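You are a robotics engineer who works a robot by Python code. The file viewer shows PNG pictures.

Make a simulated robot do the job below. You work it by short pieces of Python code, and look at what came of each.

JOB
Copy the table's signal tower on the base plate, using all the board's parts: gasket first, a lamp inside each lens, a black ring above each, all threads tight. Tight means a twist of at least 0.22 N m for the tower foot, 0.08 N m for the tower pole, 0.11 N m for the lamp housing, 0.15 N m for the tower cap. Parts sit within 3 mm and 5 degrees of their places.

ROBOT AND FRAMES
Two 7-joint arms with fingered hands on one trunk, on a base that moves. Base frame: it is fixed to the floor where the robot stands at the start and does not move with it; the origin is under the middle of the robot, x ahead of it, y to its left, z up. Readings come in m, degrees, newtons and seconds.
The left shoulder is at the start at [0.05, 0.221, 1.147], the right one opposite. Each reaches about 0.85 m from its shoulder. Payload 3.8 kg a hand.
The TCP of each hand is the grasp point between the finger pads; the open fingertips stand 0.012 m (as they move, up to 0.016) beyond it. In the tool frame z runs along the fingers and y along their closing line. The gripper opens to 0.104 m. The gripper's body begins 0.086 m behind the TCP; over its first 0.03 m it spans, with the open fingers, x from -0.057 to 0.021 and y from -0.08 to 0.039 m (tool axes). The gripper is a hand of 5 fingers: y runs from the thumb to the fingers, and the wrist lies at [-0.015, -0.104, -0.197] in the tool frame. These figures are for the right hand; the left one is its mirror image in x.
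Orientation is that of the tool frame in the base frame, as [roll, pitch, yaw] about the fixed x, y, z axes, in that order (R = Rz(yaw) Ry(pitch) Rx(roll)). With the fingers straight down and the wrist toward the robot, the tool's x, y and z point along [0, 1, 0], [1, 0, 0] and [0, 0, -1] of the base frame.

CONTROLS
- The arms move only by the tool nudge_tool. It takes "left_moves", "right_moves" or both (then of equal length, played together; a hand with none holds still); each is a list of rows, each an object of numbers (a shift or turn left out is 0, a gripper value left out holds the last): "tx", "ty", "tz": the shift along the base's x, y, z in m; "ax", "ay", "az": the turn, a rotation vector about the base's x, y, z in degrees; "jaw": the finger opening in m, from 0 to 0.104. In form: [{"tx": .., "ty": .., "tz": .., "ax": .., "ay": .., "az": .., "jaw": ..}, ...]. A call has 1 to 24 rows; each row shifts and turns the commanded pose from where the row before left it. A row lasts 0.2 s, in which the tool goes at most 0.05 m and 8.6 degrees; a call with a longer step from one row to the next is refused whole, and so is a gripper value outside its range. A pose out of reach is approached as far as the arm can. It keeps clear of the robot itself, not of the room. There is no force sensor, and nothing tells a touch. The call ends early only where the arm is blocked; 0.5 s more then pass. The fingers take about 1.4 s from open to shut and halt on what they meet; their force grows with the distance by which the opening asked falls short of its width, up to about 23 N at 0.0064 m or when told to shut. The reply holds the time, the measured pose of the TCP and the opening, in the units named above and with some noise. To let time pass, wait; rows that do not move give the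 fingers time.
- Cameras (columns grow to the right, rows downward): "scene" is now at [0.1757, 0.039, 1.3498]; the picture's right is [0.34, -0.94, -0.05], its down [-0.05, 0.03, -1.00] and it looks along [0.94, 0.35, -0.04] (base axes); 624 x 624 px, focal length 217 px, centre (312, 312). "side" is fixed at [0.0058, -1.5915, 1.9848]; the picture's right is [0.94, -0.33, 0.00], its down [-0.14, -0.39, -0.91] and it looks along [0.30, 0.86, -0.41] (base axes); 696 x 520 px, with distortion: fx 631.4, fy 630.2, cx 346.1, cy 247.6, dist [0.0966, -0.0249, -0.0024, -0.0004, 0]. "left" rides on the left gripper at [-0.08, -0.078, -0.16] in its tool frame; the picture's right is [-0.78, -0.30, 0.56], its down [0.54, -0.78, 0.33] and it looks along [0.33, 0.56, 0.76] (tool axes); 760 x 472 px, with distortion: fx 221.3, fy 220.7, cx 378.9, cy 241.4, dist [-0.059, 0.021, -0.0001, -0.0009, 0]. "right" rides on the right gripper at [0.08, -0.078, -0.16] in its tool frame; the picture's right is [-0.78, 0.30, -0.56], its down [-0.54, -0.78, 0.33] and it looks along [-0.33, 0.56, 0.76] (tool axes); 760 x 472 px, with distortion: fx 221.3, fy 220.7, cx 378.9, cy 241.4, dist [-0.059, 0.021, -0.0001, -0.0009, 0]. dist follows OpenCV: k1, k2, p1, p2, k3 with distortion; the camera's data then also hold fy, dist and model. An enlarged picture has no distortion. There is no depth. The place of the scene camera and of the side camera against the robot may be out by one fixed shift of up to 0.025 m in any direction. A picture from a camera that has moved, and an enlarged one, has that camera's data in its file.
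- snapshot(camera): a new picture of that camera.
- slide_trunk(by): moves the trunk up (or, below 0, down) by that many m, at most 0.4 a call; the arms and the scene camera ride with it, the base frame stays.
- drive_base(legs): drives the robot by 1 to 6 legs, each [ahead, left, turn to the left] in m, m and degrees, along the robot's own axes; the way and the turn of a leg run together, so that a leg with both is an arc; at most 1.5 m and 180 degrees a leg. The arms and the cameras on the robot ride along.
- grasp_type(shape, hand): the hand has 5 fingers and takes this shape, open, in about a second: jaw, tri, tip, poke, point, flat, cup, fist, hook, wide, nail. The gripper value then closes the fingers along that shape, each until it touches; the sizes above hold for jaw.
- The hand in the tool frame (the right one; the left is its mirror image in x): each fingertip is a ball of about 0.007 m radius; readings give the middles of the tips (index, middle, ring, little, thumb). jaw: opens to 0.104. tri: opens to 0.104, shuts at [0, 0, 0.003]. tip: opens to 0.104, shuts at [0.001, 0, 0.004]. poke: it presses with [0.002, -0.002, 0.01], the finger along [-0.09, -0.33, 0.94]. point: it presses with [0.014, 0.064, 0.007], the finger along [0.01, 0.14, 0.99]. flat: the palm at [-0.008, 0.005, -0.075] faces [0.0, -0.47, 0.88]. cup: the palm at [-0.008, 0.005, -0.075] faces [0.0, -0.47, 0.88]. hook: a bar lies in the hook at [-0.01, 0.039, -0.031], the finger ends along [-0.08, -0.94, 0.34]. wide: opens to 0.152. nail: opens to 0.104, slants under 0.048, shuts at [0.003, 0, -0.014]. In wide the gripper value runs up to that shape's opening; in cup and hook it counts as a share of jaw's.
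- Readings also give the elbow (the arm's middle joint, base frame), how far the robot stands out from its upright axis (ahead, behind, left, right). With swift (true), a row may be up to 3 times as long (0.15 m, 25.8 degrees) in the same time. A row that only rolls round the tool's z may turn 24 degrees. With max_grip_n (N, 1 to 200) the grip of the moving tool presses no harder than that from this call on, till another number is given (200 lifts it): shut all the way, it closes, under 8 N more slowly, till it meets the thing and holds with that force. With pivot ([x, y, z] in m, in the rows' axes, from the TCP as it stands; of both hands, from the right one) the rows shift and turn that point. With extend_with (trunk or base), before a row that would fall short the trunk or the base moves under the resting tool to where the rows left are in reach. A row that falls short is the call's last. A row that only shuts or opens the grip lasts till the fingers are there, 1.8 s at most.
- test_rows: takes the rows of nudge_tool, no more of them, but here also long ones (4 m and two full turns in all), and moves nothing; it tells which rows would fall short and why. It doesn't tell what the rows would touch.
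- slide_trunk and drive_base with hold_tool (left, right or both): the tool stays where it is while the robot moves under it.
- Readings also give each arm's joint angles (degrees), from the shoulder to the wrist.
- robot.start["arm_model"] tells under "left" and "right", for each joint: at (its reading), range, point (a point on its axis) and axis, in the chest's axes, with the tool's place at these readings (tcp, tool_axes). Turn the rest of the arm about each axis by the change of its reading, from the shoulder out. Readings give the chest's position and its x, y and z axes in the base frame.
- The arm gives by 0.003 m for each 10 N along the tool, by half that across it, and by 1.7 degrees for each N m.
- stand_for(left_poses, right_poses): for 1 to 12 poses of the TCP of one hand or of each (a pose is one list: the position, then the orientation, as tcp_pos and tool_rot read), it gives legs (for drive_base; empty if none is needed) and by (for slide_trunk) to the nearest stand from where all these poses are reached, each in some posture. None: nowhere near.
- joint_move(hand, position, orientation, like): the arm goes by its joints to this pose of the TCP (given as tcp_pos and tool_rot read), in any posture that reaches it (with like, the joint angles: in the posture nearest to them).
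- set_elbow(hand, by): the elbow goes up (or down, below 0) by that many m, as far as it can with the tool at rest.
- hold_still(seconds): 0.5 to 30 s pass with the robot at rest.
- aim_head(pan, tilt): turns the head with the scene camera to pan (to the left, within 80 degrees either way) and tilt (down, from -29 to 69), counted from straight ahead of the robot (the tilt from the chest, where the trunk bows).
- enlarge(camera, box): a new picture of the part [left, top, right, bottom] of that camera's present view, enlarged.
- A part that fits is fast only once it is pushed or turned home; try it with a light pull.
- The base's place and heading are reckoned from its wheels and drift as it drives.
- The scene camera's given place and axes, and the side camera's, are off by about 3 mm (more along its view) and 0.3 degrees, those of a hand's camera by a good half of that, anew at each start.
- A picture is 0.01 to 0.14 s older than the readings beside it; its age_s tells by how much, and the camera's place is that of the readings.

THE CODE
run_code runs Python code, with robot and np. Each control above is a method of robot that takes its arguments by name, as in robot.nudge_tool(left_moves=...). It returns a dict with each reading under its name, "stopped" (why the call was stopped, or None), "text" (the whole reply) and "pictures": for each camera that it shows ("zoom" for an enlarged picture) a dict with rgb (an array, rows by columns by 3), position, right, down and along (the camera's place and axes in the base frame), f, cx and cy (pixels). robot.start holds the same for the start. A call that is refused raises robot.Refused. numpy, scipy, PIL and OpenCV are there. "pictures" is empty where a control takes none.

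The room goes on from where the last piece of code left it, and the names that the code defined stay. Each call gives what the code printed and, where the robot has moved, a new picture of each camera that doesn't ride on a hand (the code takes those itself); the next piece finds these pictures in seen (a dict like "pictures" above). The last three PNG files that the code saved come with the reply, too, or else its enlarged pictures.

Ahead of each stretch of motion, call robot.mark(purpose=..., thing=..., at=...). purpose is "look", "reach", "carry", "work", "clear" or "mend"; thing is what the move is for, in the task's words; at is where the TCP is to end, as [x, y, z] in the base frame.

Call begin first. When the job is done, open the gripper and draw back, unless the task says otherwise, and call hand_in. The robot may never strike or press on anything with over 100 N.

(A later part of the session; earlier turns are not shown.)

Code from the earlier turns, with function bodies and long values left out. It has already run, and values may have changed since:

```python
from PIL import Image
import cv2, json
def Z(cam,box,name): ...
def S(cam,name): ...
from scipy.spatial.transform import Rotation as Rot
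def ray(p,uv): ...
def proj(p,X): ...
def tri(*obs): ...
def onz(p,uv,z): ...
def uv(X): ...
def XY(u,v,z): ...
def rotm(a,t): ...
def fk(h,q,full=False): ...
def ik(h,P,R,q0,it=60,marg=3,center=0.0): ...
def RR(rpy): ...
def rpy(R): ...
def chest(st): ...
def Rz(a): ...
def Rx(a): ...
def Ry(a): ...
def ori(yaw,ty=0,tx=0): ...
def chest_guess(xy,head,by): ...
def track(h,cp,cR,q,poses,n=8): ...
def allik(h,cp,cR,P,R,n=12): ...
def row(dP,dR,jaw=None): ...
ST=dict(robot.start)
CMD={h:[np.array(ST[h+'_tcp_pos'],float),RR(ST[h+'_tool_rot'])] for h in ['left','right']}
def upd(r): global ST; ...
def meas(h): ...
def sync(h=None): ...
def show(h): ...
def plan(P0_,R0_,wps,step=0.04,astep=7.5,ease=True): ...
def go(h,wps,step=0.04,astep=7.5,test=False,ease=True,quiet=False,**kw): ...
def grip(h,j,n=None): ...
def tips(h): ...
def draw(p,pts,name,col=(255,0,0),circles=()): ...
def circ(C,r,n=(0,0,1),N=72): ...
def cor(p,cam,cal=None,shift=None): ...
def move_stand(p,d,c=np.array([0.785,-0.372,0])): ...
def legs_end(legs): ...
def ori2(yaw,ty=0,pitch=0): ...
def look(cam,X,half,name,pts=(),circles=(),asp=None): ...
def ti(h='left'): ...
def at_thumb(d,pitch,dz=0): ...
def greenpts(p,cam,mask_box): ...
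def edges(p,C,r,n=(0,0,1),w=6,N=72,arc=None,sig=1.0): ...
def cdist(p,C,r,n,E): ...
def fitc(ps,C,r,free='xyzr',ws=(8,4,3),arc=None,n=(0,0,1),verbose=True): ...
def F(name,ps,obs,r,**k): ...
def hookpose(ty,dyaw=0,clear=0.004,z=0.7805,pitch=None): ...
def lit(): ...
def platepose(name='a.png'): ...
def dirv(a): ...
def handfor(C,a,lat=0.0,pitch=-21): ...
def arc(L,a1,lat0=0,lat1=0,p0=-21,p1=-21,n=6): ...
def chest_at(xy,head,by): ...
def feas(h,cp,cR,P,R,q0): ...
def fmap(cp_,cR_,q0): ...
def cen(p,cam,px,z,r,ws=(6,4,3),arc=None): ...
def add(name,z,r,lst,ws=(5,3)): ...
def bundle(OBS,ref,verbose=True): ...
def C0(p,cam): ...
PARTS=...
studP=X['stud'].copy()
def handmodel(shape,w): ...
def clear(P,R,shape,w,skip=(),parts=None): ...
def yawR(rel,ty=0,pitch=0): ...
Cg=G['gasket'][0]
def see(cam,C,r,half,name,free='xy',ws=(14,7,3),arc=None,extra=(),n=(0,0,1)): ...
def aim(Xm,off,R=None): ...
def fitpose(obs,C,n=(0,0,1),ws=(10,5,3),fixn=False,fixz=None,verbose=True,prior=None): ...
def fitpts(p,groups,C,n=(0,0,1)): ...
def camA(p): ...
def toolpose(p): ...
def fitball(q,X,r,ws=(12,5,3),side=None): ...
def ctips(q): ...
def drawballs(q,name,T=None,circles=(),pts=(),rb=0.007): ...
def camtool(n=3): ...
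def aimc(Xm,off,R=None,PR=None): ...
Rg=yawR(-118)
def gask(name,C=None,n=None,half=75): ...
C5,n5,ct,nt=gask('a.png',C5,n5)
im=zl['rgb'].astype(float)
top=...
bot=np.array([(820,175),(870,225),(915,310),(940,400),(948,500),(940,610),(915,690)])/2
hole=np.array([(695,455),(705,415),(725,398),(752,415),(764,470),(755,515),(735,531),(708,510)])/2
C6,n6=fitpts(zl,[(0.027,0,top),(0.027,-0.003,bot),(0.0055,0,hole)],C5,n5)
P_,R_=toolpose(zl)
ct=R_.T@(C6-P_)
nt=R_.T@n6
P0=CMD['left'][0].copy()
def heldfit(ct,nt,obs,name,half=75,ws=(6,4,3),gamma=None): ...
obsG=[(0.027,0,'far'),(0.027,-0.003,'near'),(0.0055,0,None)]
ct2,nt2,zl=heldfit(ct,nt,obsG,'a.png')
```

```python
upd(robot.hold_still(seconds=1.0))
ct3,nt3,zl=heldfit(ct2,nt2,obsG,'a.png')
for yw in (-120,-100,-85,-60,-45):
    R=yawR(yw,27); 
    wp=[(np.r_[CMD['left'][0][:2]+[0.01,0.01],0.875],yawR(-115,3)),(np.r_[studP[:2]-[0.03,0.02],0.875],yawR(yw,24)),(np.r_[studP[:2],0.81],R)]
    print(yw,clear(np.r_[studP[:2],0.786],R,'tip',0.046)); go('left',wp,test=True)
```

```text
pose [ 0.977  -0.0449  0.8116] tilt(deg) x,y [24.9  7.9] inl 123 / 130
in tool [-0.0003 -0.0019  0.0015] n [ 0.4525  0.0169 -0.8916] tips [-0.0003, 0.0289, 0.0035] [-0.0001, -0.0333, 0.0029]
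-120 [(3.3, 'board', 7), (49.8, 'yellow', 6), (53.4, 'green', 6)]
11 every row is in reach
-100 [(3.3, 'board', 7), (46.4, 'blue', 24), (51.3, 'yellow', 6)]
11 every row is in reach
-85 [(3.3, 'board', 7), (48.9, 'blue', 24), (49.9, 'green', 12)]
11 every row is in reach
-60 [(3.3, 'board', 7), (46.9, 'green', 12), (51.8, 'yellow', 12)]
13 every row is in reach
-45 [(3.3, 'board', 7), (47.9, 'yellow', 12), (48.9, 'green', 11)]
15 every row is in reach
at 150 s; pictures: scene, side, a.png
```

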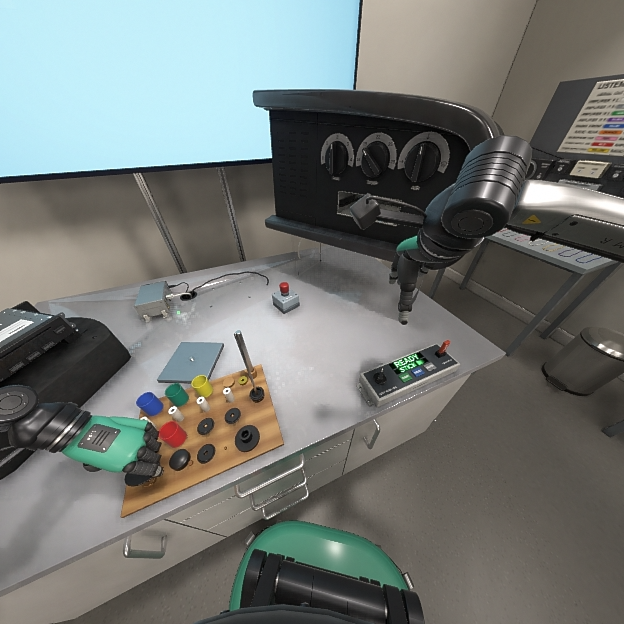

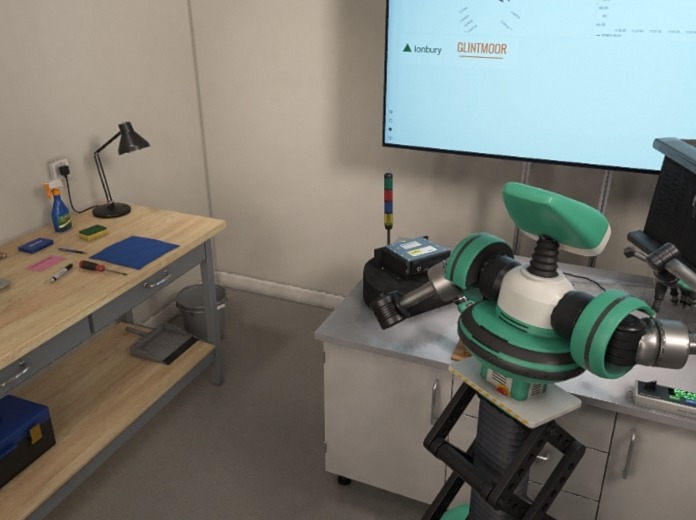

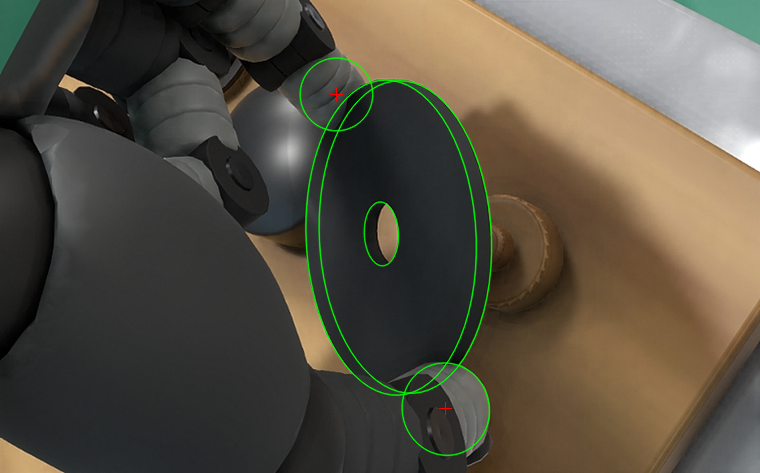

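```python
def level(yawrel,nt,down=False):
    """tool orientation with the given yaw that makes tool vector nt vertical"""
    R=yawR(yawrel); v=R@nt; ax=np.cross(v,[0,0,1.]); s=np.linalg.norm(ax)
    return Rot.from_rotvec(ax/max(s,1e-12)*np.arctan2(s,v[2])).as_matrix()@R
Rl=level(-100,nt3); print(Rl@nt3)
Pt=np.r_[studP[:2],0.818]-Rl@ct3
wp=[(np.r_[CMD['left'][0][:2]+[0.008,0.005],0.868],yawR(-116,2)),(np.r_[Pt[:2]-[0.025,0.016],0.865],yawR(-101,25)),(Pt,Rl)]
go('left',wp,step=0.03)
ct3,nt3,zl=heldfit(ct3,nt3,obsG,'a.png',half=90)
zs=look('scene',studP+[0,0,0.015],30,'b.png',pts=[studP])
```

```text
[-0. -0.  1.]
left t 153.0 P [1.2221 0.1089 0.8174] dP(mm) [ 1.   0.2 -2.1] dR [0.14 0.24 0.07] gap 0.0456 q [0.3, 44.6, 15.1, 88.2, 80.4, -65.9, -95.1] el [0.8146, -0.0216, 0.9938]
pose [1.2214 0.1087 0.8149] tilt(deg) x,y [ 0.1 -0.2] inl 126 / 135
in tool [-0.0002 -0.0017  0.0019] n [ 0.4485  0.0162 -0.8936] tips [-0.0003, 0.0289, 0.0035] [-0.0001, -0.0333, 0.0029]
at 153 s; pictures: scene, side, a.png, b.png
```

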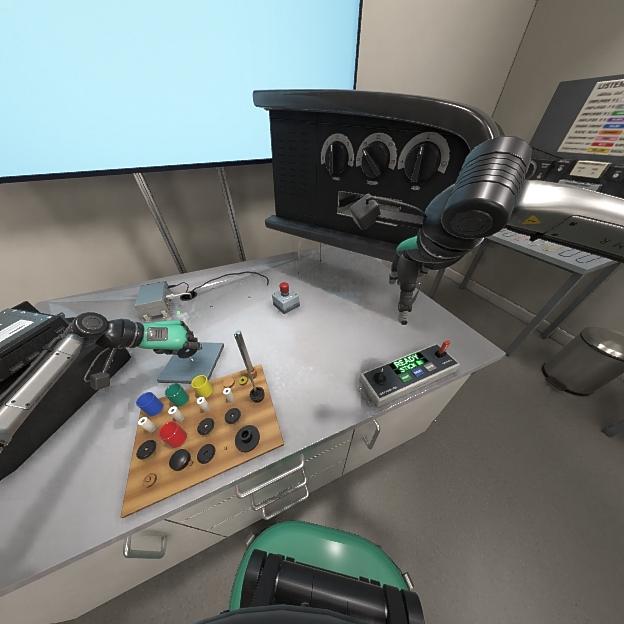

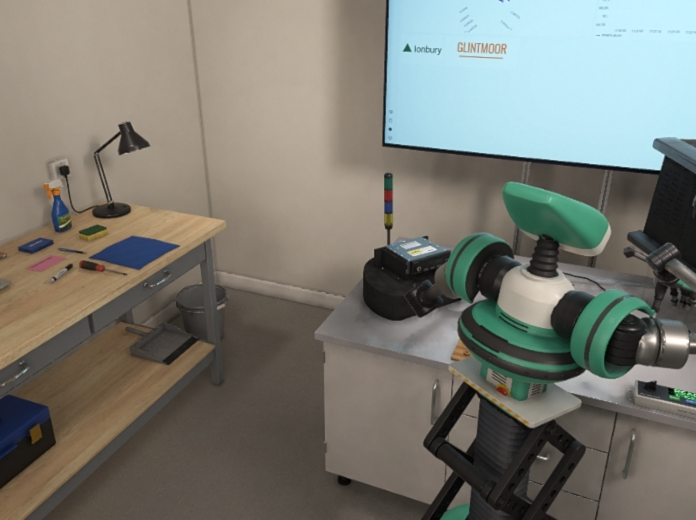

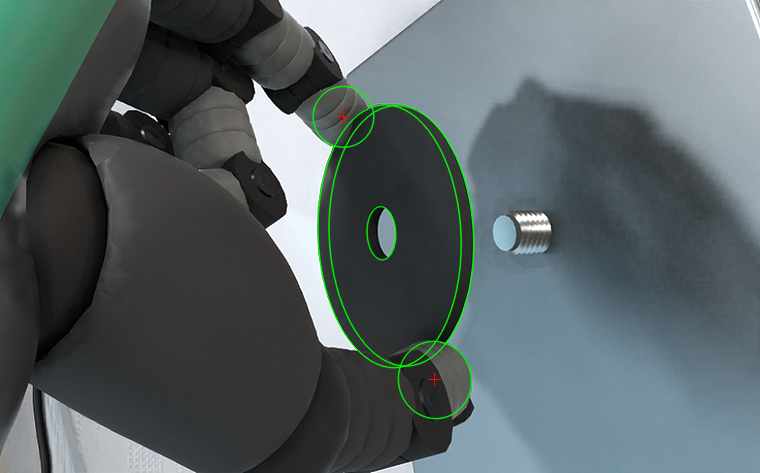

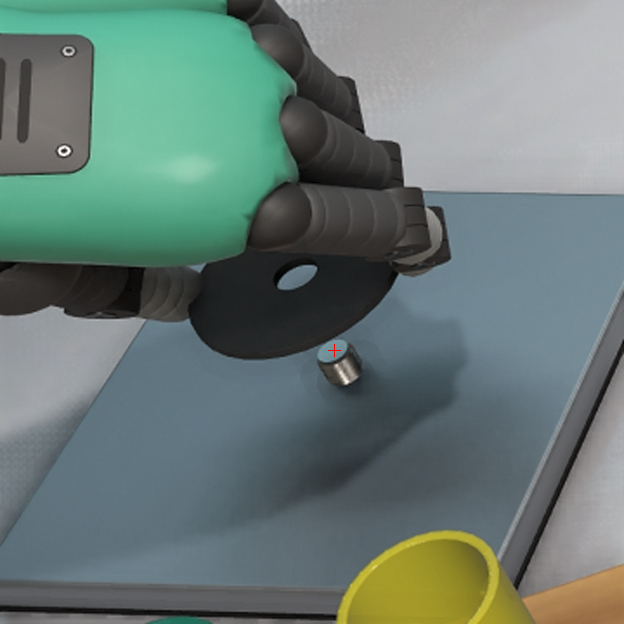

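```python
qs=cor(zs,'scene')
def ctr(q,X0,r,ws=(5,3),arc=None,n=(0,0,1)):
    """pixel of the centre of a fitted circle (shifted across the view only)"""
    C,rr=fitc(q,X0,r,free='xyr',ws=ws,arc=arc,n=n); return proj(q,C),C,rr
H0=tri((zl,(382,233)),(qs,(296,274))); S0=tri((zl,(504,233)),(qs,(333,351))); print(H0,S0)
hl,Chl,r1=ctr(zl,onz(zl,(382,233),H0[0][2]),0.0055); hs_,Chs,r2=ctr(qs,onz(qs,(296,274),H0[0][2]),0.0055)
sl,Csl,r3=ctr(zl,onz(zl,(504,233),S0[0][2]),0.004); ss,Css,r4=ctr(qs,onz(qs,(333,351),S0[0][2]),0.004)
H1=tri((zl,hl),(qs,hs_)); S1=tri((zl,sl),(qs,ss)); print(hl,hs_,sl,ss); print(H1,S1,S1[0]-H1[0])
def crop(q,c,h,name,circles=(),pts=(),k=6):
    x0,y0=int(c[0]-h),int(c[1]-h); x0=max(x0,0); y0=max(y0,0)
    im=np.array(Image.fromarray(q['rgb'][y0:y0+2*h,x0:x0+2*h]).resize((2*h*k,2*h*k),Image.BICUBIC)) if (y0+2*h<=q['rgb'].shape[0] and x0+2*h<=q['rgb'].shape[1]) else cv2.resize(q['rgb'][y0:y0+2*h,x0:x0+2*h],None,fx=k,fy=k,interpolation=cv2.INTER_CUBIC)
    im=np.ascontiguousarray(im)
    for c_ in circles:
        w=(proj(q,circ(*c_))-[x0,y0])*k-0.5; cv2.polylines(im,[np.round(w*16).astype(np.int32)],True,(0,255,0),1,cv2.LINE_AA,4)
    for X in pts:
        w=(proj(q,X)-[x0,y0])*k; cv2.drawMarker(im,(int(w[0]),int(w[1])),(255,0,0),cv2.MARKER_CROSS,12,1)
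    Image.fromarray(im).save(name); return x0,y0,k
crop(zl,(450,233),110,'a.png',circles=[(Chl,r1),(Csl,r3)],k=4); crop(qs,(315,315),80,'b.png',circles=[(Chs,r2),(Css,r4)],k=5)
```

```text
(array([1.2216, 0.1097, 0.8162]), [0.0018, 0.0018]) (array([1.2193, 0.1103, 0.7845]), [0.0016, 0.0016])
fit [1.2193 0.1084 0.8162 0.0055] uv [ 0.9008 -0.8289] inl 71 / 72
fit [1.2228 0.1123 0.8162 0.0056] uv [ 0.906  -0.8289] inl 63 / 72
fit [1.217  0.1093 0.7845 0.0039] uv [ 0.8999 -0.8266] inl 72 / 72
fit [1.2205 0.1124 0.7845 0.004 ] uv [ 0.9045 -0.8271] inl 70 / 72
[380.7494 232.521 ] [295.347  273.8726] [504.3537 233.1357] [332.3956 350.6993]
(array([1.2214, 0.1095, 0.8166]), [0.0018, 0.0018]) (array([1.2191, 0.1103, 0.7846]), [0.0017, 0.0017]) [-0.0023  0.0008 -0.032 ]
at 153 s; pictures: a.png, b.png
```

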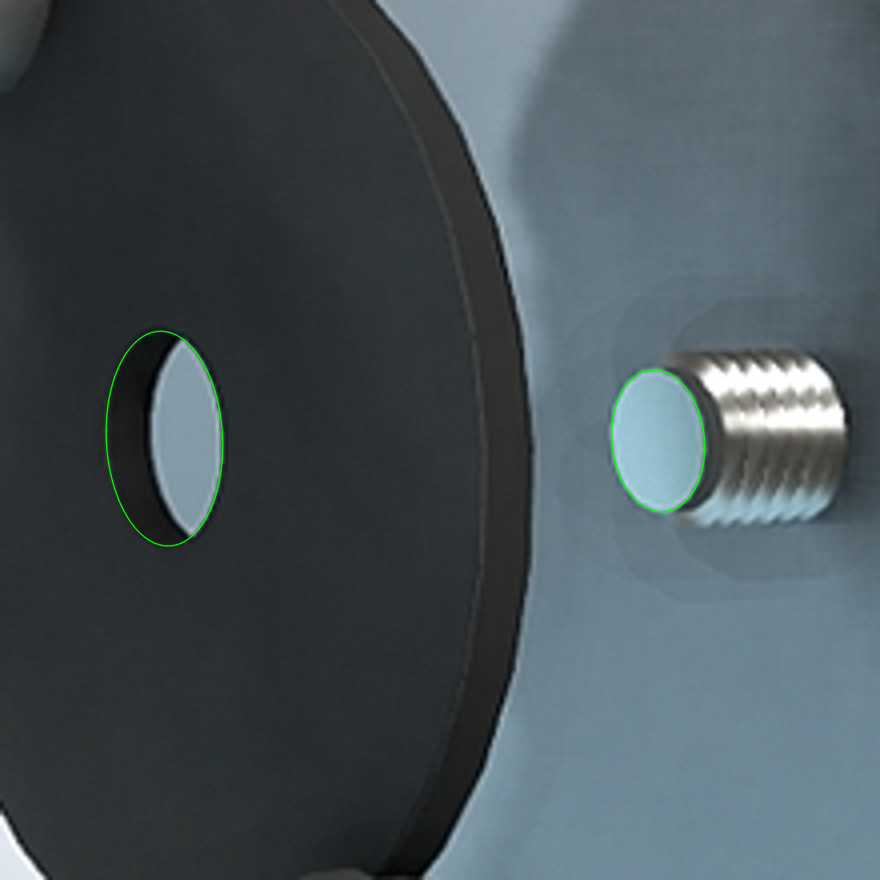

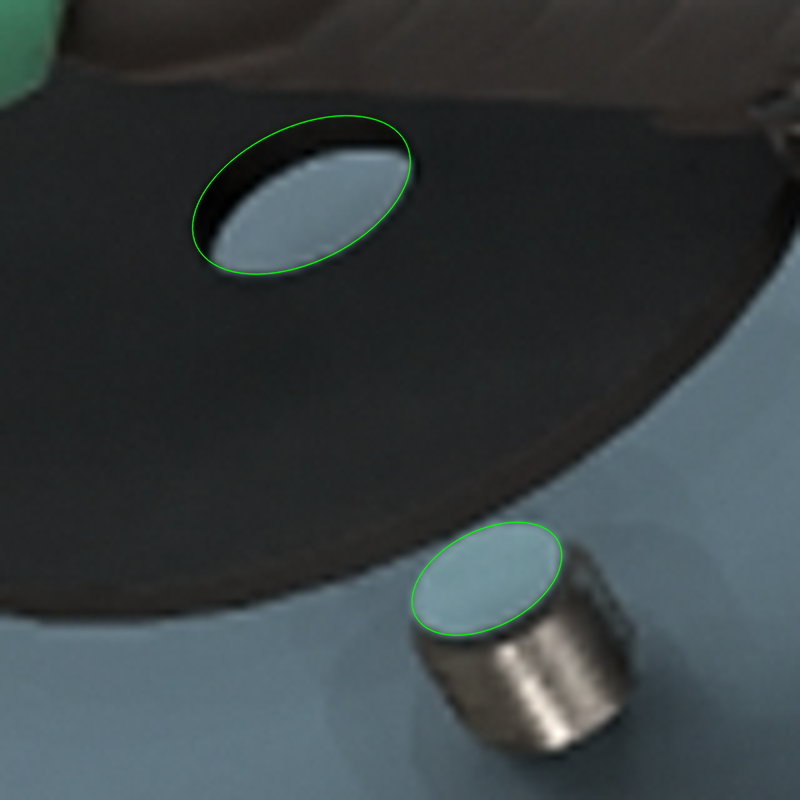

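```python
d=S1[0]-H1[0]
Pm0=camtool(1)[0]
go('left',[(CMD['left'][0]+[d[0],d[1],d[2]+0.0055],Rl)],step=0.012)
print(camtool(1)[0]-Pm0)
Hn=H1[0]+camtool(1)[0]-Pm0
zl=cor(look('left',Hn,35,None),'left'); qs=cor(look('scene',Hn,18,None),'scene')
dl=camtool(1)[0]-Pm0
draw(zl,[],'a.png',circles=[(Chl+dl,r1),(Csl,r3)]); draw(qs,[],'b.png',circles=[(Chs+dl,r2),(Css,r4)])
```

```text
left t 154.1 P [1.2197 0.1106 0.7921] dP(mm) [ 0.8  1.1 -0.9] dR [0.19 0.02 0.12] gap 0.0456 q [0.5, 42.9, 14.0, 84.8, 80.3, -64.1, -98.9] el [0.8158, -0.0274, 0.9879]
[-0.0022  0.0017 -0.0269]
at 154 s; pictures: scene, side, a.png, b.png
```

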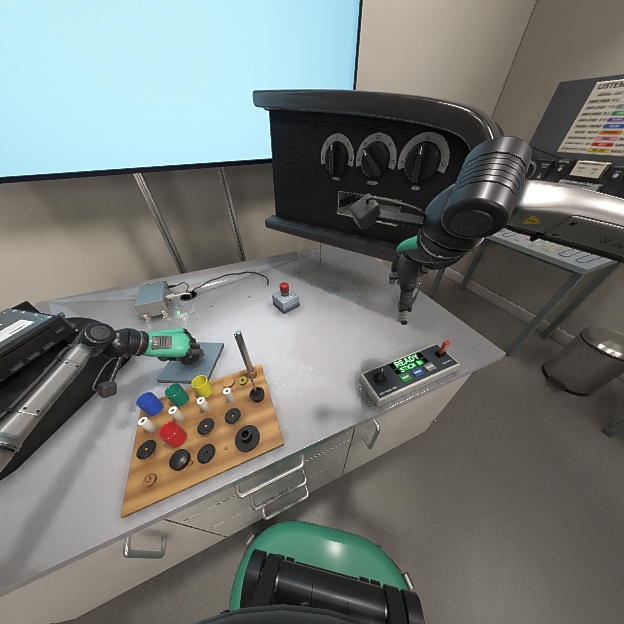

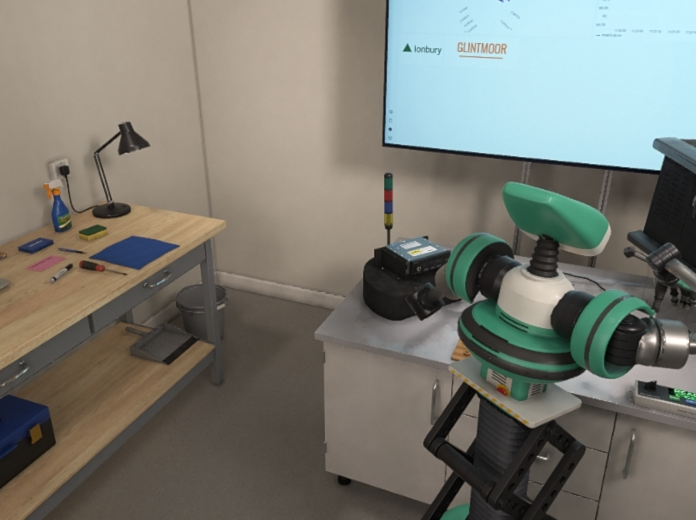

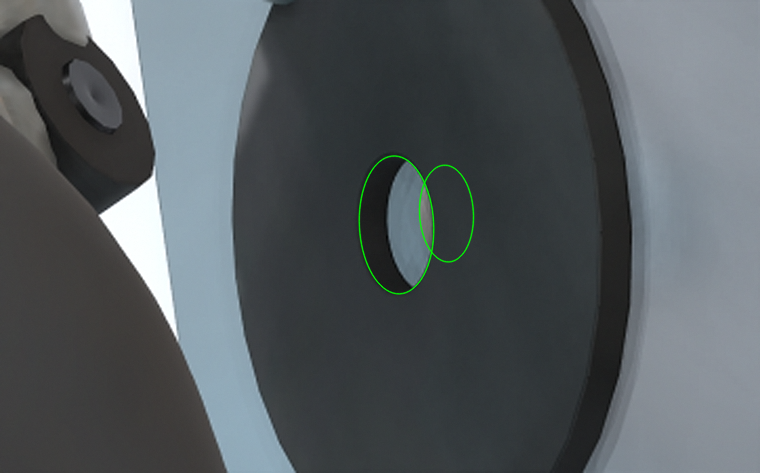

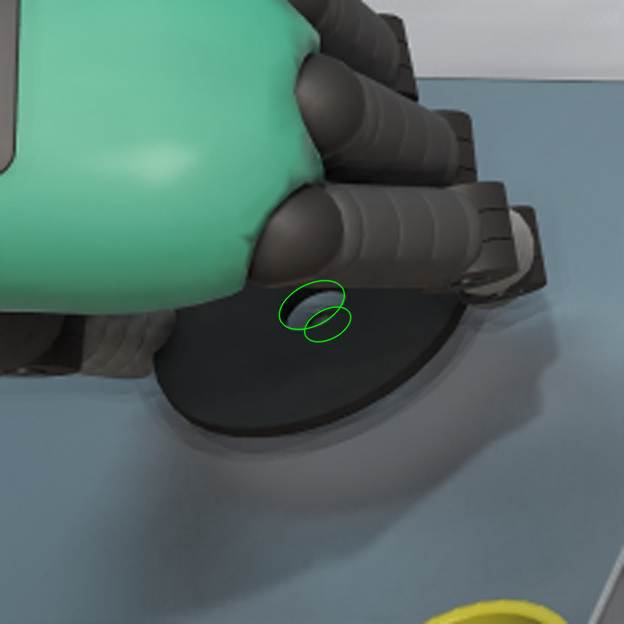

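```python
Pc=CMD['left'][0]+[-0.0001,-0.0008,0]
go('left',[(Pc+[0,0,-0.001],Rl),(Pc+[0,0,-0.0065],Rl)],step=0.002,ease=False)
dl=camtool(1)[0]-Pm0; print(dl,d)
zl=cor(look('left',Hn,60,None),'left'); qs=cor(look('scene',Hn,18,None),'scene')
draw(zl,[],'a.png',circles=[(Chl+dl,r1),(Csl,r3)]); draw(qs,[],'b.png',circles=[(Chs+dl,r2),(Css,r4)])
```

```text
left t 155.2 P [1.2203 0.1078 0.7863] dP(mm) [ 1.5 -0.9 -0.2] dR [0.32 0.   0.07] gap 0.0456 q [0.5, 42.4, 13.6, 84.3, 80.1, -63.6, -99.5] el [0.8155, -0.0292, 0.9864]
[-0.0031  0.0003 -0.0314] [-0.0023  0.0008 -0.032 ]
at 155 s; pictures: scene, side, a.png, b.png
```

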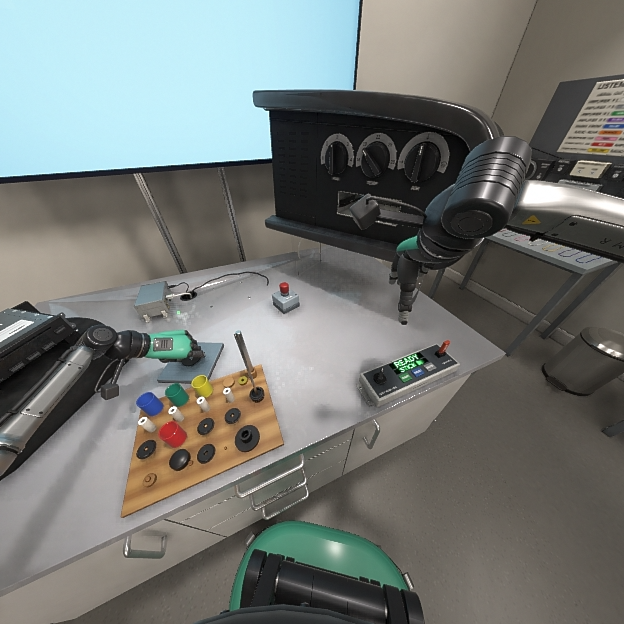

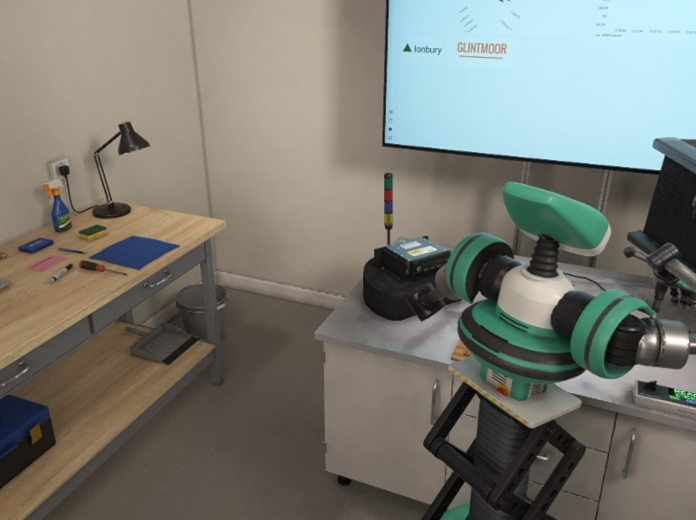

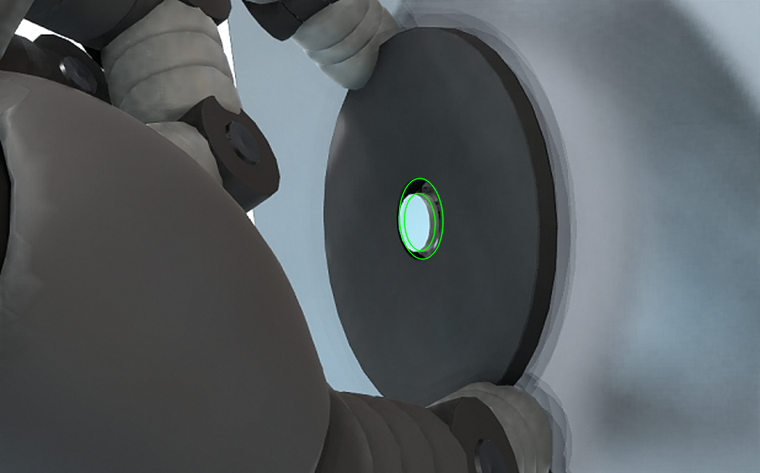

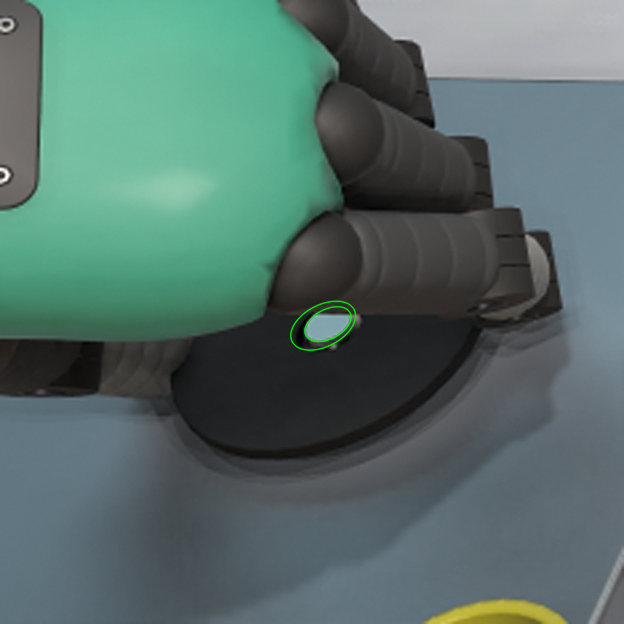

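```python
go('left',[(CMD['left'][0]+[0.0002,0,-0.002],Rl)],quiet=True)
robot.mark(purpose='clear',thing='gasket',at=[1.22,0.11,0.83])
grip('left',0.066)
zl=cor(look('left',Hn,80,None),'left'); Image.fromarray(zl['rgb']).save('a.png'); qs=look('scene',Hn,25,'b.png')
```

```text
left t 157.3 P [1.2187 0.1102 0.786 ] dP(mm) [-0.3  1.5  1.5] dR [ 0.45 -0.02  0.12] gap 0.0643 q [0.7, 42.4, 13.5, 83.9, 80.0, -63.5, -99.8] el [0.8164, -0.0297, 0.9874]
tips [[0.0006, 0.0378, 0.0045], [0.009, -0.0045, -0.0484], [0.0255, -0.007, -0.0576], [0.0355, -0.0075, -0.0628], [0.0025, -0.0391, 0.0036]]
at 157 s; pictures: scene, side, a.png, b.png
```

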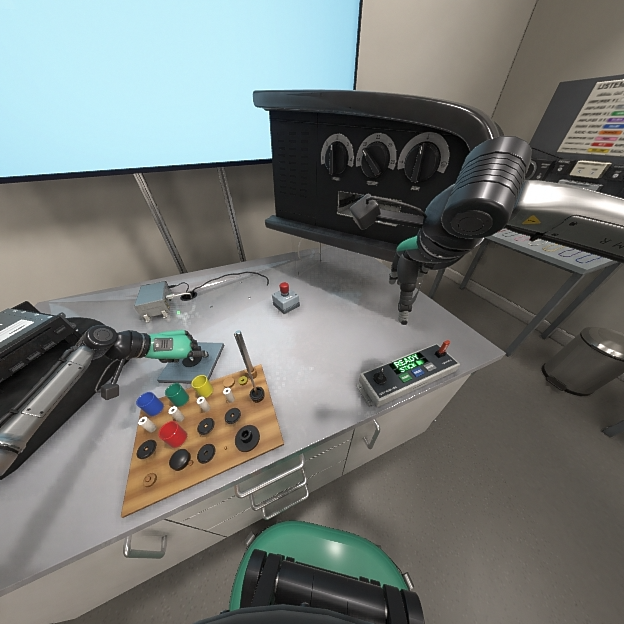

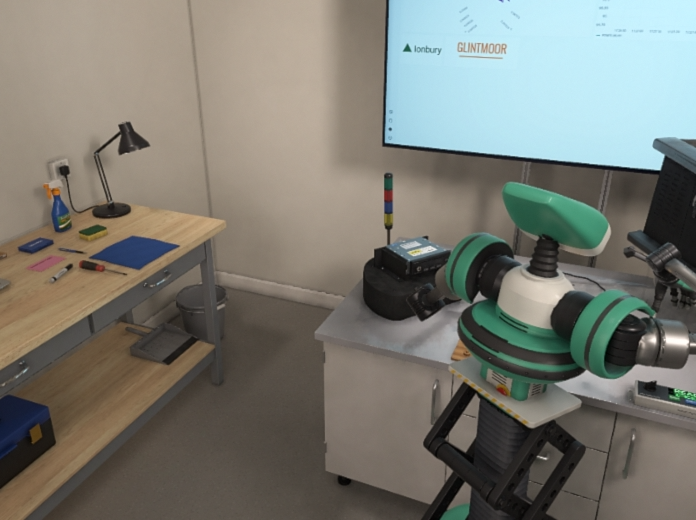

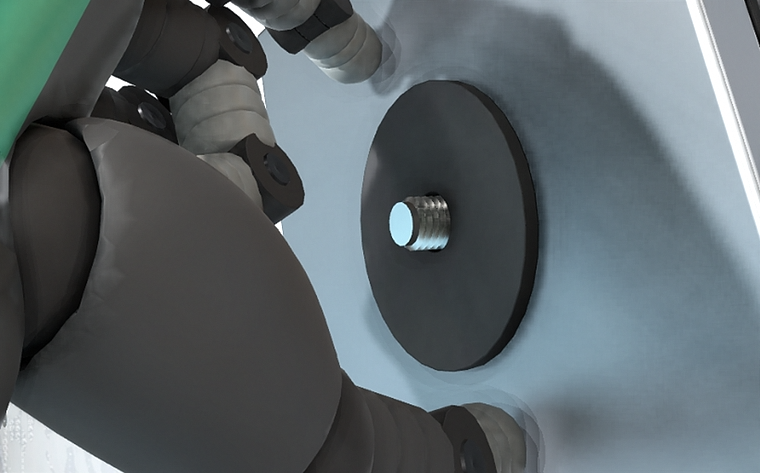

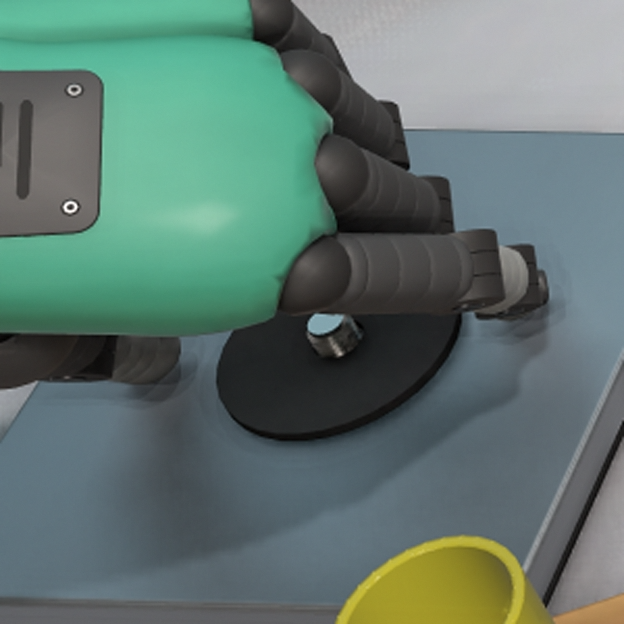

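```python
PARTS.pop('gasket',None); PARTS['gpeg']=(Cg[:2],0.012,0.772,0.785)
def chk(wps,shape,w,skip=(),held=None,start=None,step=0.01,astep=4):
    P0_,R0_=start or CMD['left']
    rows,poses=plan(P0_,R0_,wps,step,astep,False); best={}
    for i,(P,R) in enumerate(poses):
        for d,k,j in clear(P,R,shape,w,skip=skip):
            if k not in best or d<best[k][0]: best[k]=(d,k,j,round(i/len(poses),2))
        if held:
            for (off,rad) in held:
                X=P+R@np.array(off)
                for k,(c,r_,z0,z1) in PARTS.items():
                    if k in skip: continue
                    dr=max(np.linalg.norm(X[:2]-c)-r_-rad,0); dz=max(X[2]-z1,0); d=round(float(np.hypot(dr,dz))*1000,1); kk='held-'+k
                    if kk not in best or d<best[kk][0]: best[kk]=(d,kk,-1,round(i/len(poses),2))
    return sorted(best.values())[:5]
footP=np.r_[PARTS['foot'][0],0.7995]
P0=CMD['left'][0].copy()
Rf=yawR(-100)
wp=[(P0+[0,0,0.03],Rl,0.06),(XY(0.86,-0.83,0.862),yawR(-100,18),0.06),(XY(0.66,-0.865,0.862),Rf,0.06),(np.r_[footP[:2],0.835],Rf,0.06)]
print(chk(wp,'tip',0.06)); print(clear(np.r_[footP[:2],0.835],Rf,'tri',0.104), clear(np.r_[footP[:2],0.792],Rf,'tri',0.045,skip=('foot','boss')))
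go('left',wp+[(np.r_[footP[:2],0.792],Rf)],test=True)
```

```text
[(11.1, 'board', 7, 0.0), (29.9, 'rod', 17, 0.92), (30.0, 'green', 7, 0.44), (30.1, 'yellow', 0, 0.41), (30.9, 'red', 7, 0.69)]
[(33.1, 'rod', 24), (44.8, 'ringF', 14), (49.1, 'ring3', 14)] [(9.0, 'board', 0), (11.8, 'peg6', 14), (28.1, 'ring4', 14)]
12 every row is in reach
at 157 s; pictures: scene, side
```

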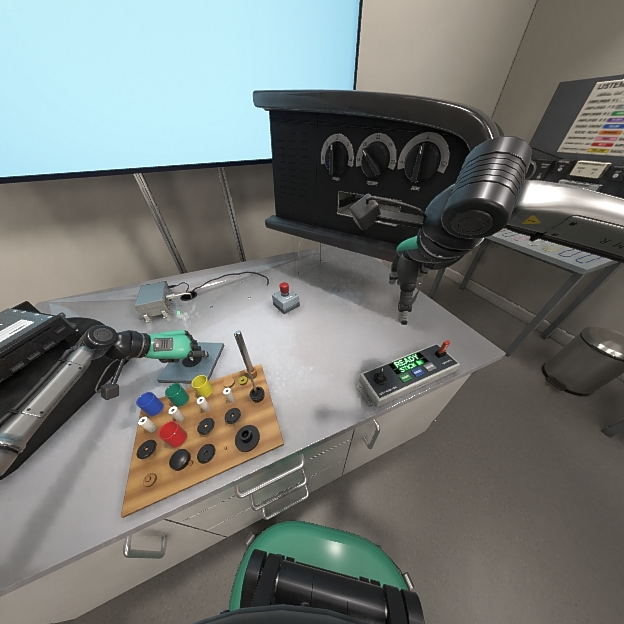

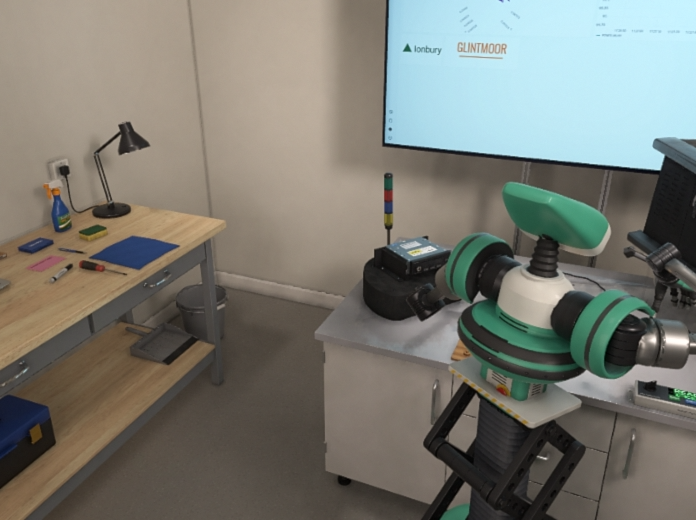

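```python
robot.mark(purpose='reach',thing='tower foot',at=[float(footP[0]),float(footP[1]),0.792])
go('left',wp)
upd(robot.grasp_type(shape='tri',hand='left'))
zl=cor(look('left',footP-[0,0,0.012],70,None),'left')
Cf,nf=fitpose([(zl,0.027,0,None),(zl,0.012,0.0209,None)],footP-[0,0,0.0209],fixn=True,ws=(16,8,4))
drawballs(zl,'a.png',circles=[(Cf,0.027),(Cf+[0,0,0.0209],0.012),(Cf-[0,0,0.0066],0.027)])
print(footP,ST['left_fingertips'])
```

```text
left t 160.1 P [ 1.117  -0.1748  0.8343] dP(mm) [ 1.8  0.  -0.7] dR [ 0.28 -0.04  0.  ] gap 0.0593 q [-21.0, 40.7, 6.7, 132.9, 65.9, -74.5, -45.6] el [0.7412, -0.0588, 0.9916]
pose [ 1.114  -0.1763  0.7764] tilt(deg) x,y [0. 0.] inl 133 / 140
[ 1.1152 -0.1748  0.7995] [[-0.0079, 0.0583, 0.0028], [0.0099, 0.052, 0.0041], [0.0251, -0.007, -0.0564], [0.0365, -0.0082, -0.0625], [-0.0001, -0.0598, 0.0023]]
at 161 s; pictures: scene, side, a.png
```

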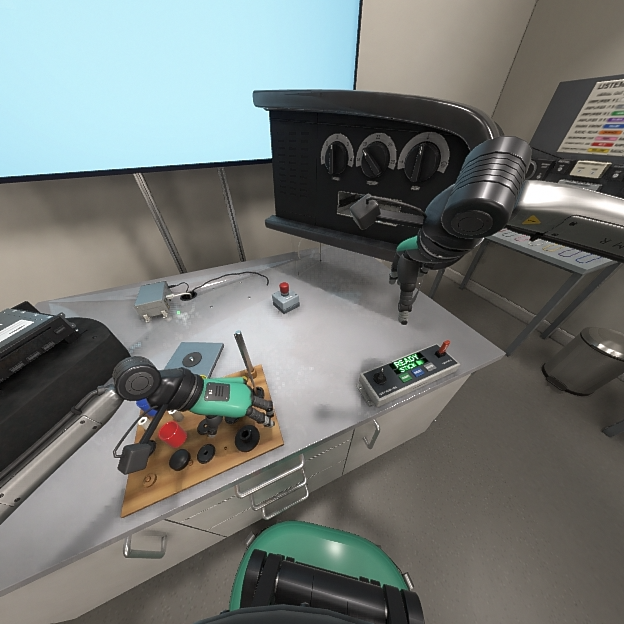

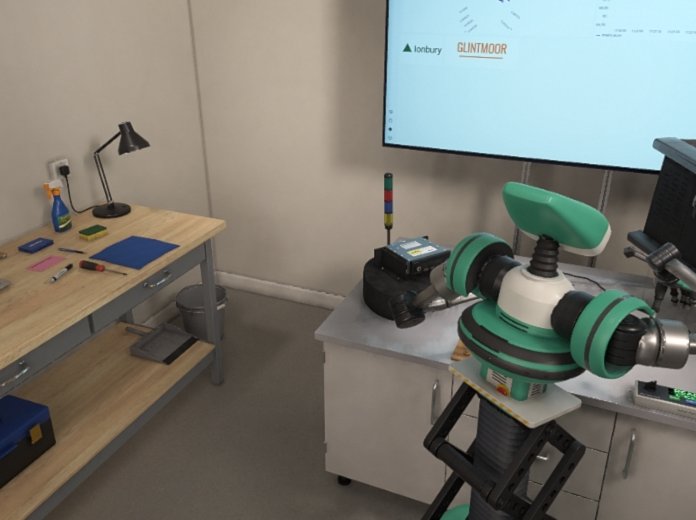

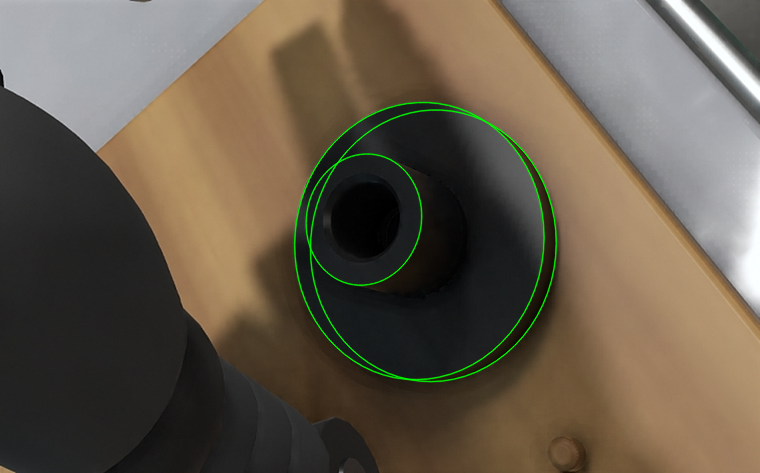

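```python
offF=np.array([0,0.001,0.0035])
Pg=aimc(Cf+[0,0,0.0105],offF,Rf); print(Pg)
go('left',[(Pg+[0,0,0.03],Rf,0.04),(Pg+[0,0,0.012],Rf,0.04),(Pg,Rf,0.04)],step=0.01,max_grip_n=15)
obsF=[(0.027,0,None),(0.012,0.0209,None)]
def rel(C,obs,name,half=75,ws=(10,5,3),fixn=True,n=(0,0,1),extra=()):
    zl=cor(look('left',C,half,None),'left')
    C,n=fitpose([(zl,r,o,a) for r,o,a in obs],C,n,ws=ws,fixn=fixn)
    drawballs(zl,name,circles=[(C+o*n,r,n) for r,o,a in obs]+list(extra)) if name else None
    P_,R_=toolpose(zl); print('in tool',R_.T@(C-P_),'n',R_.T@n); return C,n,R_.T@(C-P_),R_.T@n,zl
Cf2,_,ctf,ntf,zl=rel(Cf,obsF,'a.png'); print(ST['left_fingertips'])
```

```text
[ 1.1123 -0.1732  0.7933]
left t 162.8 P [ 1.1134 -0.1717  0.7927] dP(mm) [ 1.1  1.5 -0.6] dR [ 0.28 -0.04  0.1 ] gap 0.0403 q [-22.8, 39.3, 3.9, 127.9, 64.0, -69.7, -50.8] el [0.7328, -0.0646, 0.9877]
pose [ 1.1145 -0.1757  0.7776] tilt(deg) x,y [0. 0.] inl 103 / 113
in tool [-0.0001  0.0026  0.015 ] n [-0.0005 -0.0013 -1.    ]
[[-0.0093, 0.0272, 0.0039], [0.0087, 0.0266, 0.0038], [0.0251, -0.007, -0.0564], [0.0364, -0.0074, -0.061], [-0.0001, -0.0271, 0.0034]]
at 163 s; pictures: scene, side, a.png
```

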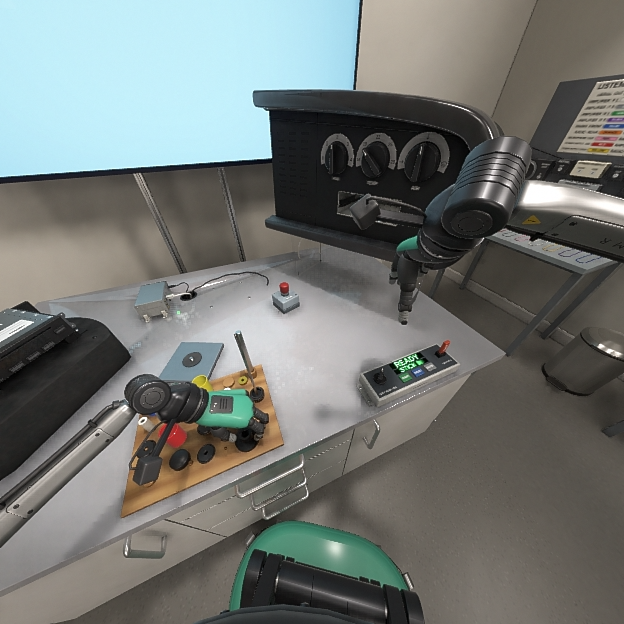

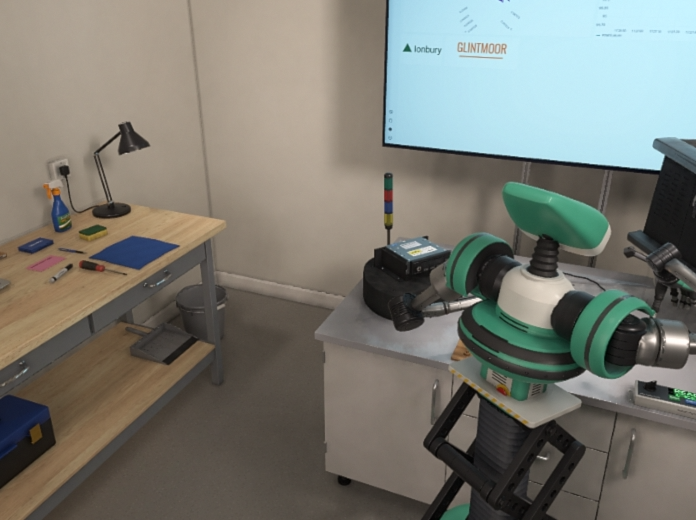

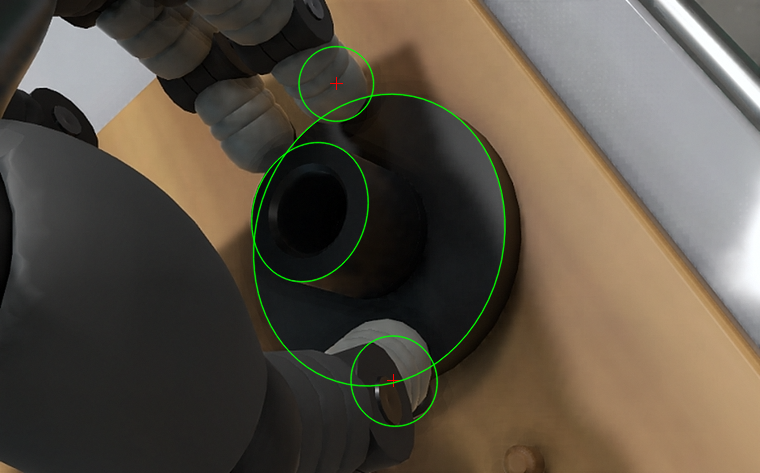

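```python
r_=robot.snapshot(camera='left'); print([k for k in r_.keys()]); print(r_.get('left_fingertips'))
go('left',[(CMD['left'][0]+Rf@np.array([0,0.0013,0.0007]),Rf,0.034)],quiet=True)
grip('left',0.010,15)
Cf3,nf3,ctf,ntf,zl=rel(Cf2,obsF,'a.png',fixn=False)
```

```text
['stopped', 'text', 'taken', 'pictures']
None
left t 164.7 P [ 1.1141 -0.1734  0.7932] dP(mm) [1.  0.8 0.6] dR [ 0.28 -0.04  0.1 ] gap 0.0183 q [-22.7, 39.3, 3.6, 127.9, 63.8, -69.7, -50.7] el [0.734, -0.0656, 0.9863]
tips [[-0.0092, 0.0154, 0.0037], [0.0093, 0.0161, 0.0027], [0.0253, -0.007, -0.0608], [0.0358, -0.0075, -0.067], [-0.0004, -0.0149, 0.0028]]
pose [ 1.113  -0.1772  0.7781] tilt(deg) x,y [ 0.4 -1. ] inl 101 / 112
in tool [-0.0006  0.0014  0.0139] n [-0.0046  0.0154 -0.9999]
at 165 s; pictures: scene, side, a.png
```

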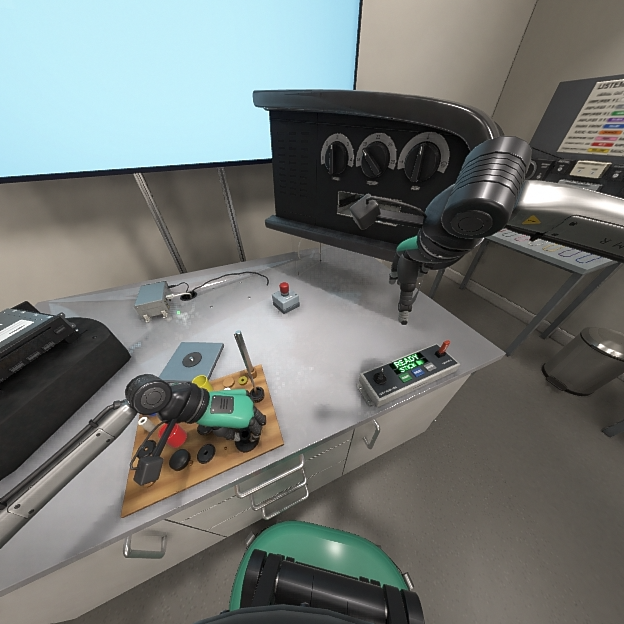

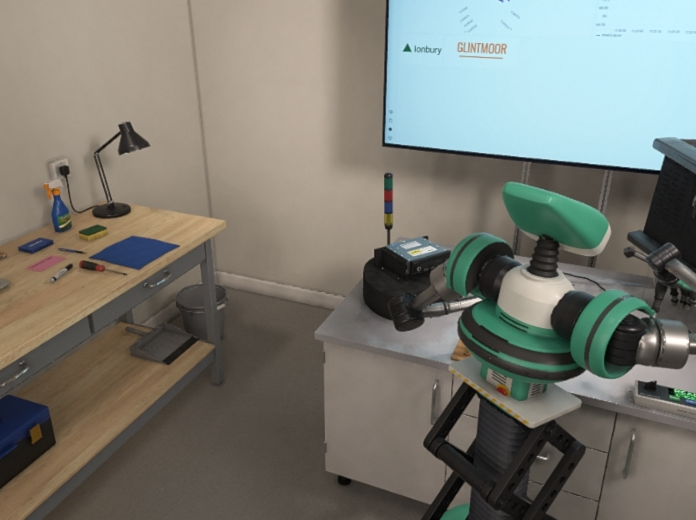

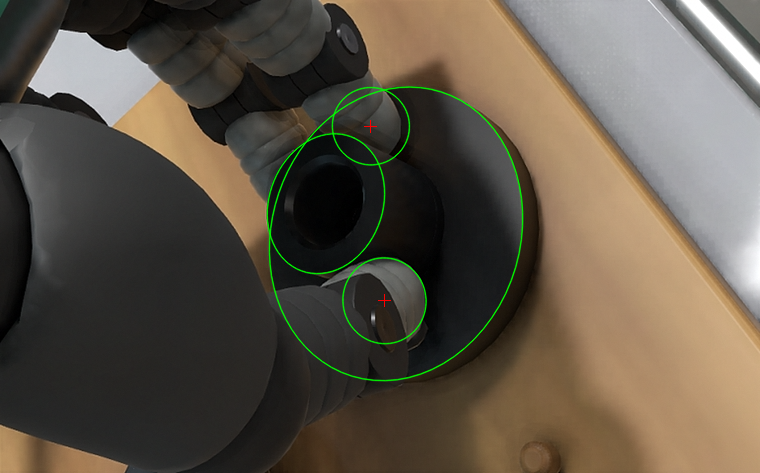

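```python
def trows(wps,start=None,astep=30,step=0.1):
    P0_,R0_=CMD['left']; rows=[]
    for w in wps:
        P1=np.array(w[0]); R1=w[1]; rows.append(row(P1-P0_,R1@R0_.T,None)); P0_,R0_=P1,R1
    return robot.test_rows(left_moves=rows)['text']
P0=CMD['left'][0].copy()
Sx=np.r_[studP[:2],0.84]
wpc=[(P0+[0,0,0.025],Rf),(XY(0.635,-0.905,0.868),yawR(-95)),(XY(0.70,-0.85,0.875),yawR(-80)),(XY(0.88,-0.828,0.875),yawR(-25)),(Sx,yawR(0))]
print(chk(wpc,'tri',0.018,skip=('foot','boss'),held=[((0,0,0.021),0.027)]))
for y1 in (120,135,150):
    w2=[(Sx,yawR(y)) for y in (60,y1)]+[(np.r_[studP[:2],0.80],yawR(y)) for y in (y1,60,0,-60,-120,-135,-150)]
    print(y1,trows(wpc+w2)[:600])
print(chk([(np.r_[studP[:2],0.80],yawR(y)) for y in (60,0,-60,-135)],'tri',0.04,start=(np.r_[studP[:2],0.80],yawR(135))))
```

```text
[(16.3, 'held-peg6', -1, 0.0), (17.9, 'held-ring4', -1, 0.0), (19.6, 'board', 0, 0.0), (26.7, 'peg6', 14, 0.0), (32.2, 'rod', 24, 0.1)]
120 left hand would fall short: row 14 (row 14: the arm is stretched; short by 0.002 m and 4.0 degrees; the last pose is in reach with the trunk moved by -0.1 m; with extend_with the robot looks for a place from which the rows are in reach)
left fingertips at the last pose, as now bent (base frame): [[1.209, 0.098, 0.795], [1.226, 0.094, 0.796], [1.247, 0.113, 0.86], [1.258, 0.111, 0.867], [1.224, 0.126, 0.796]]
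135 left hand would fall short: row 14 (row 14: the arm is stretched; short by 0.002 m and 4.0 degrees; the last pose is in reach with the trunk moved by -0.1 m; with extend_with the robot looks for a place from which the rows are in reach)
left fingertips at the last pose, as now bent (base frame): [[1.209, 0.098, 0.795], [1.226, 0.094, 0.796], [1.247, 0.113, 0.86], [1.258, 0.111, 0.867], [1.224, 0.126, 0.796]]
150 left hand would fall short: row 14 (row 14: the arm is stretched; short by 0.002 m and 4.0 degrees; the last pose is in reach with the trunk moved by -0.1 m; with extend_with the robot looks for a place from which the rows are in reach)
left fingertips at the last pose, as now bent (base frame): [[1.209, 0.098, 0.795], [1.226, 0.094, 0.796], [1.247, 0.113, 0.86], [1.258, 0.111, 0.867], [1.224, 0.126, 0.796]]
[(17.0, 'board', 0, 0.0), (39.5, 'pole', 28, 0.26), (54.1, 'green', 23, 0.09), (55.2, 'yellow', 23, 0.0), (87.8, 'blue', 18, 0.69)]
at 165 s; pictures: scene, side
```

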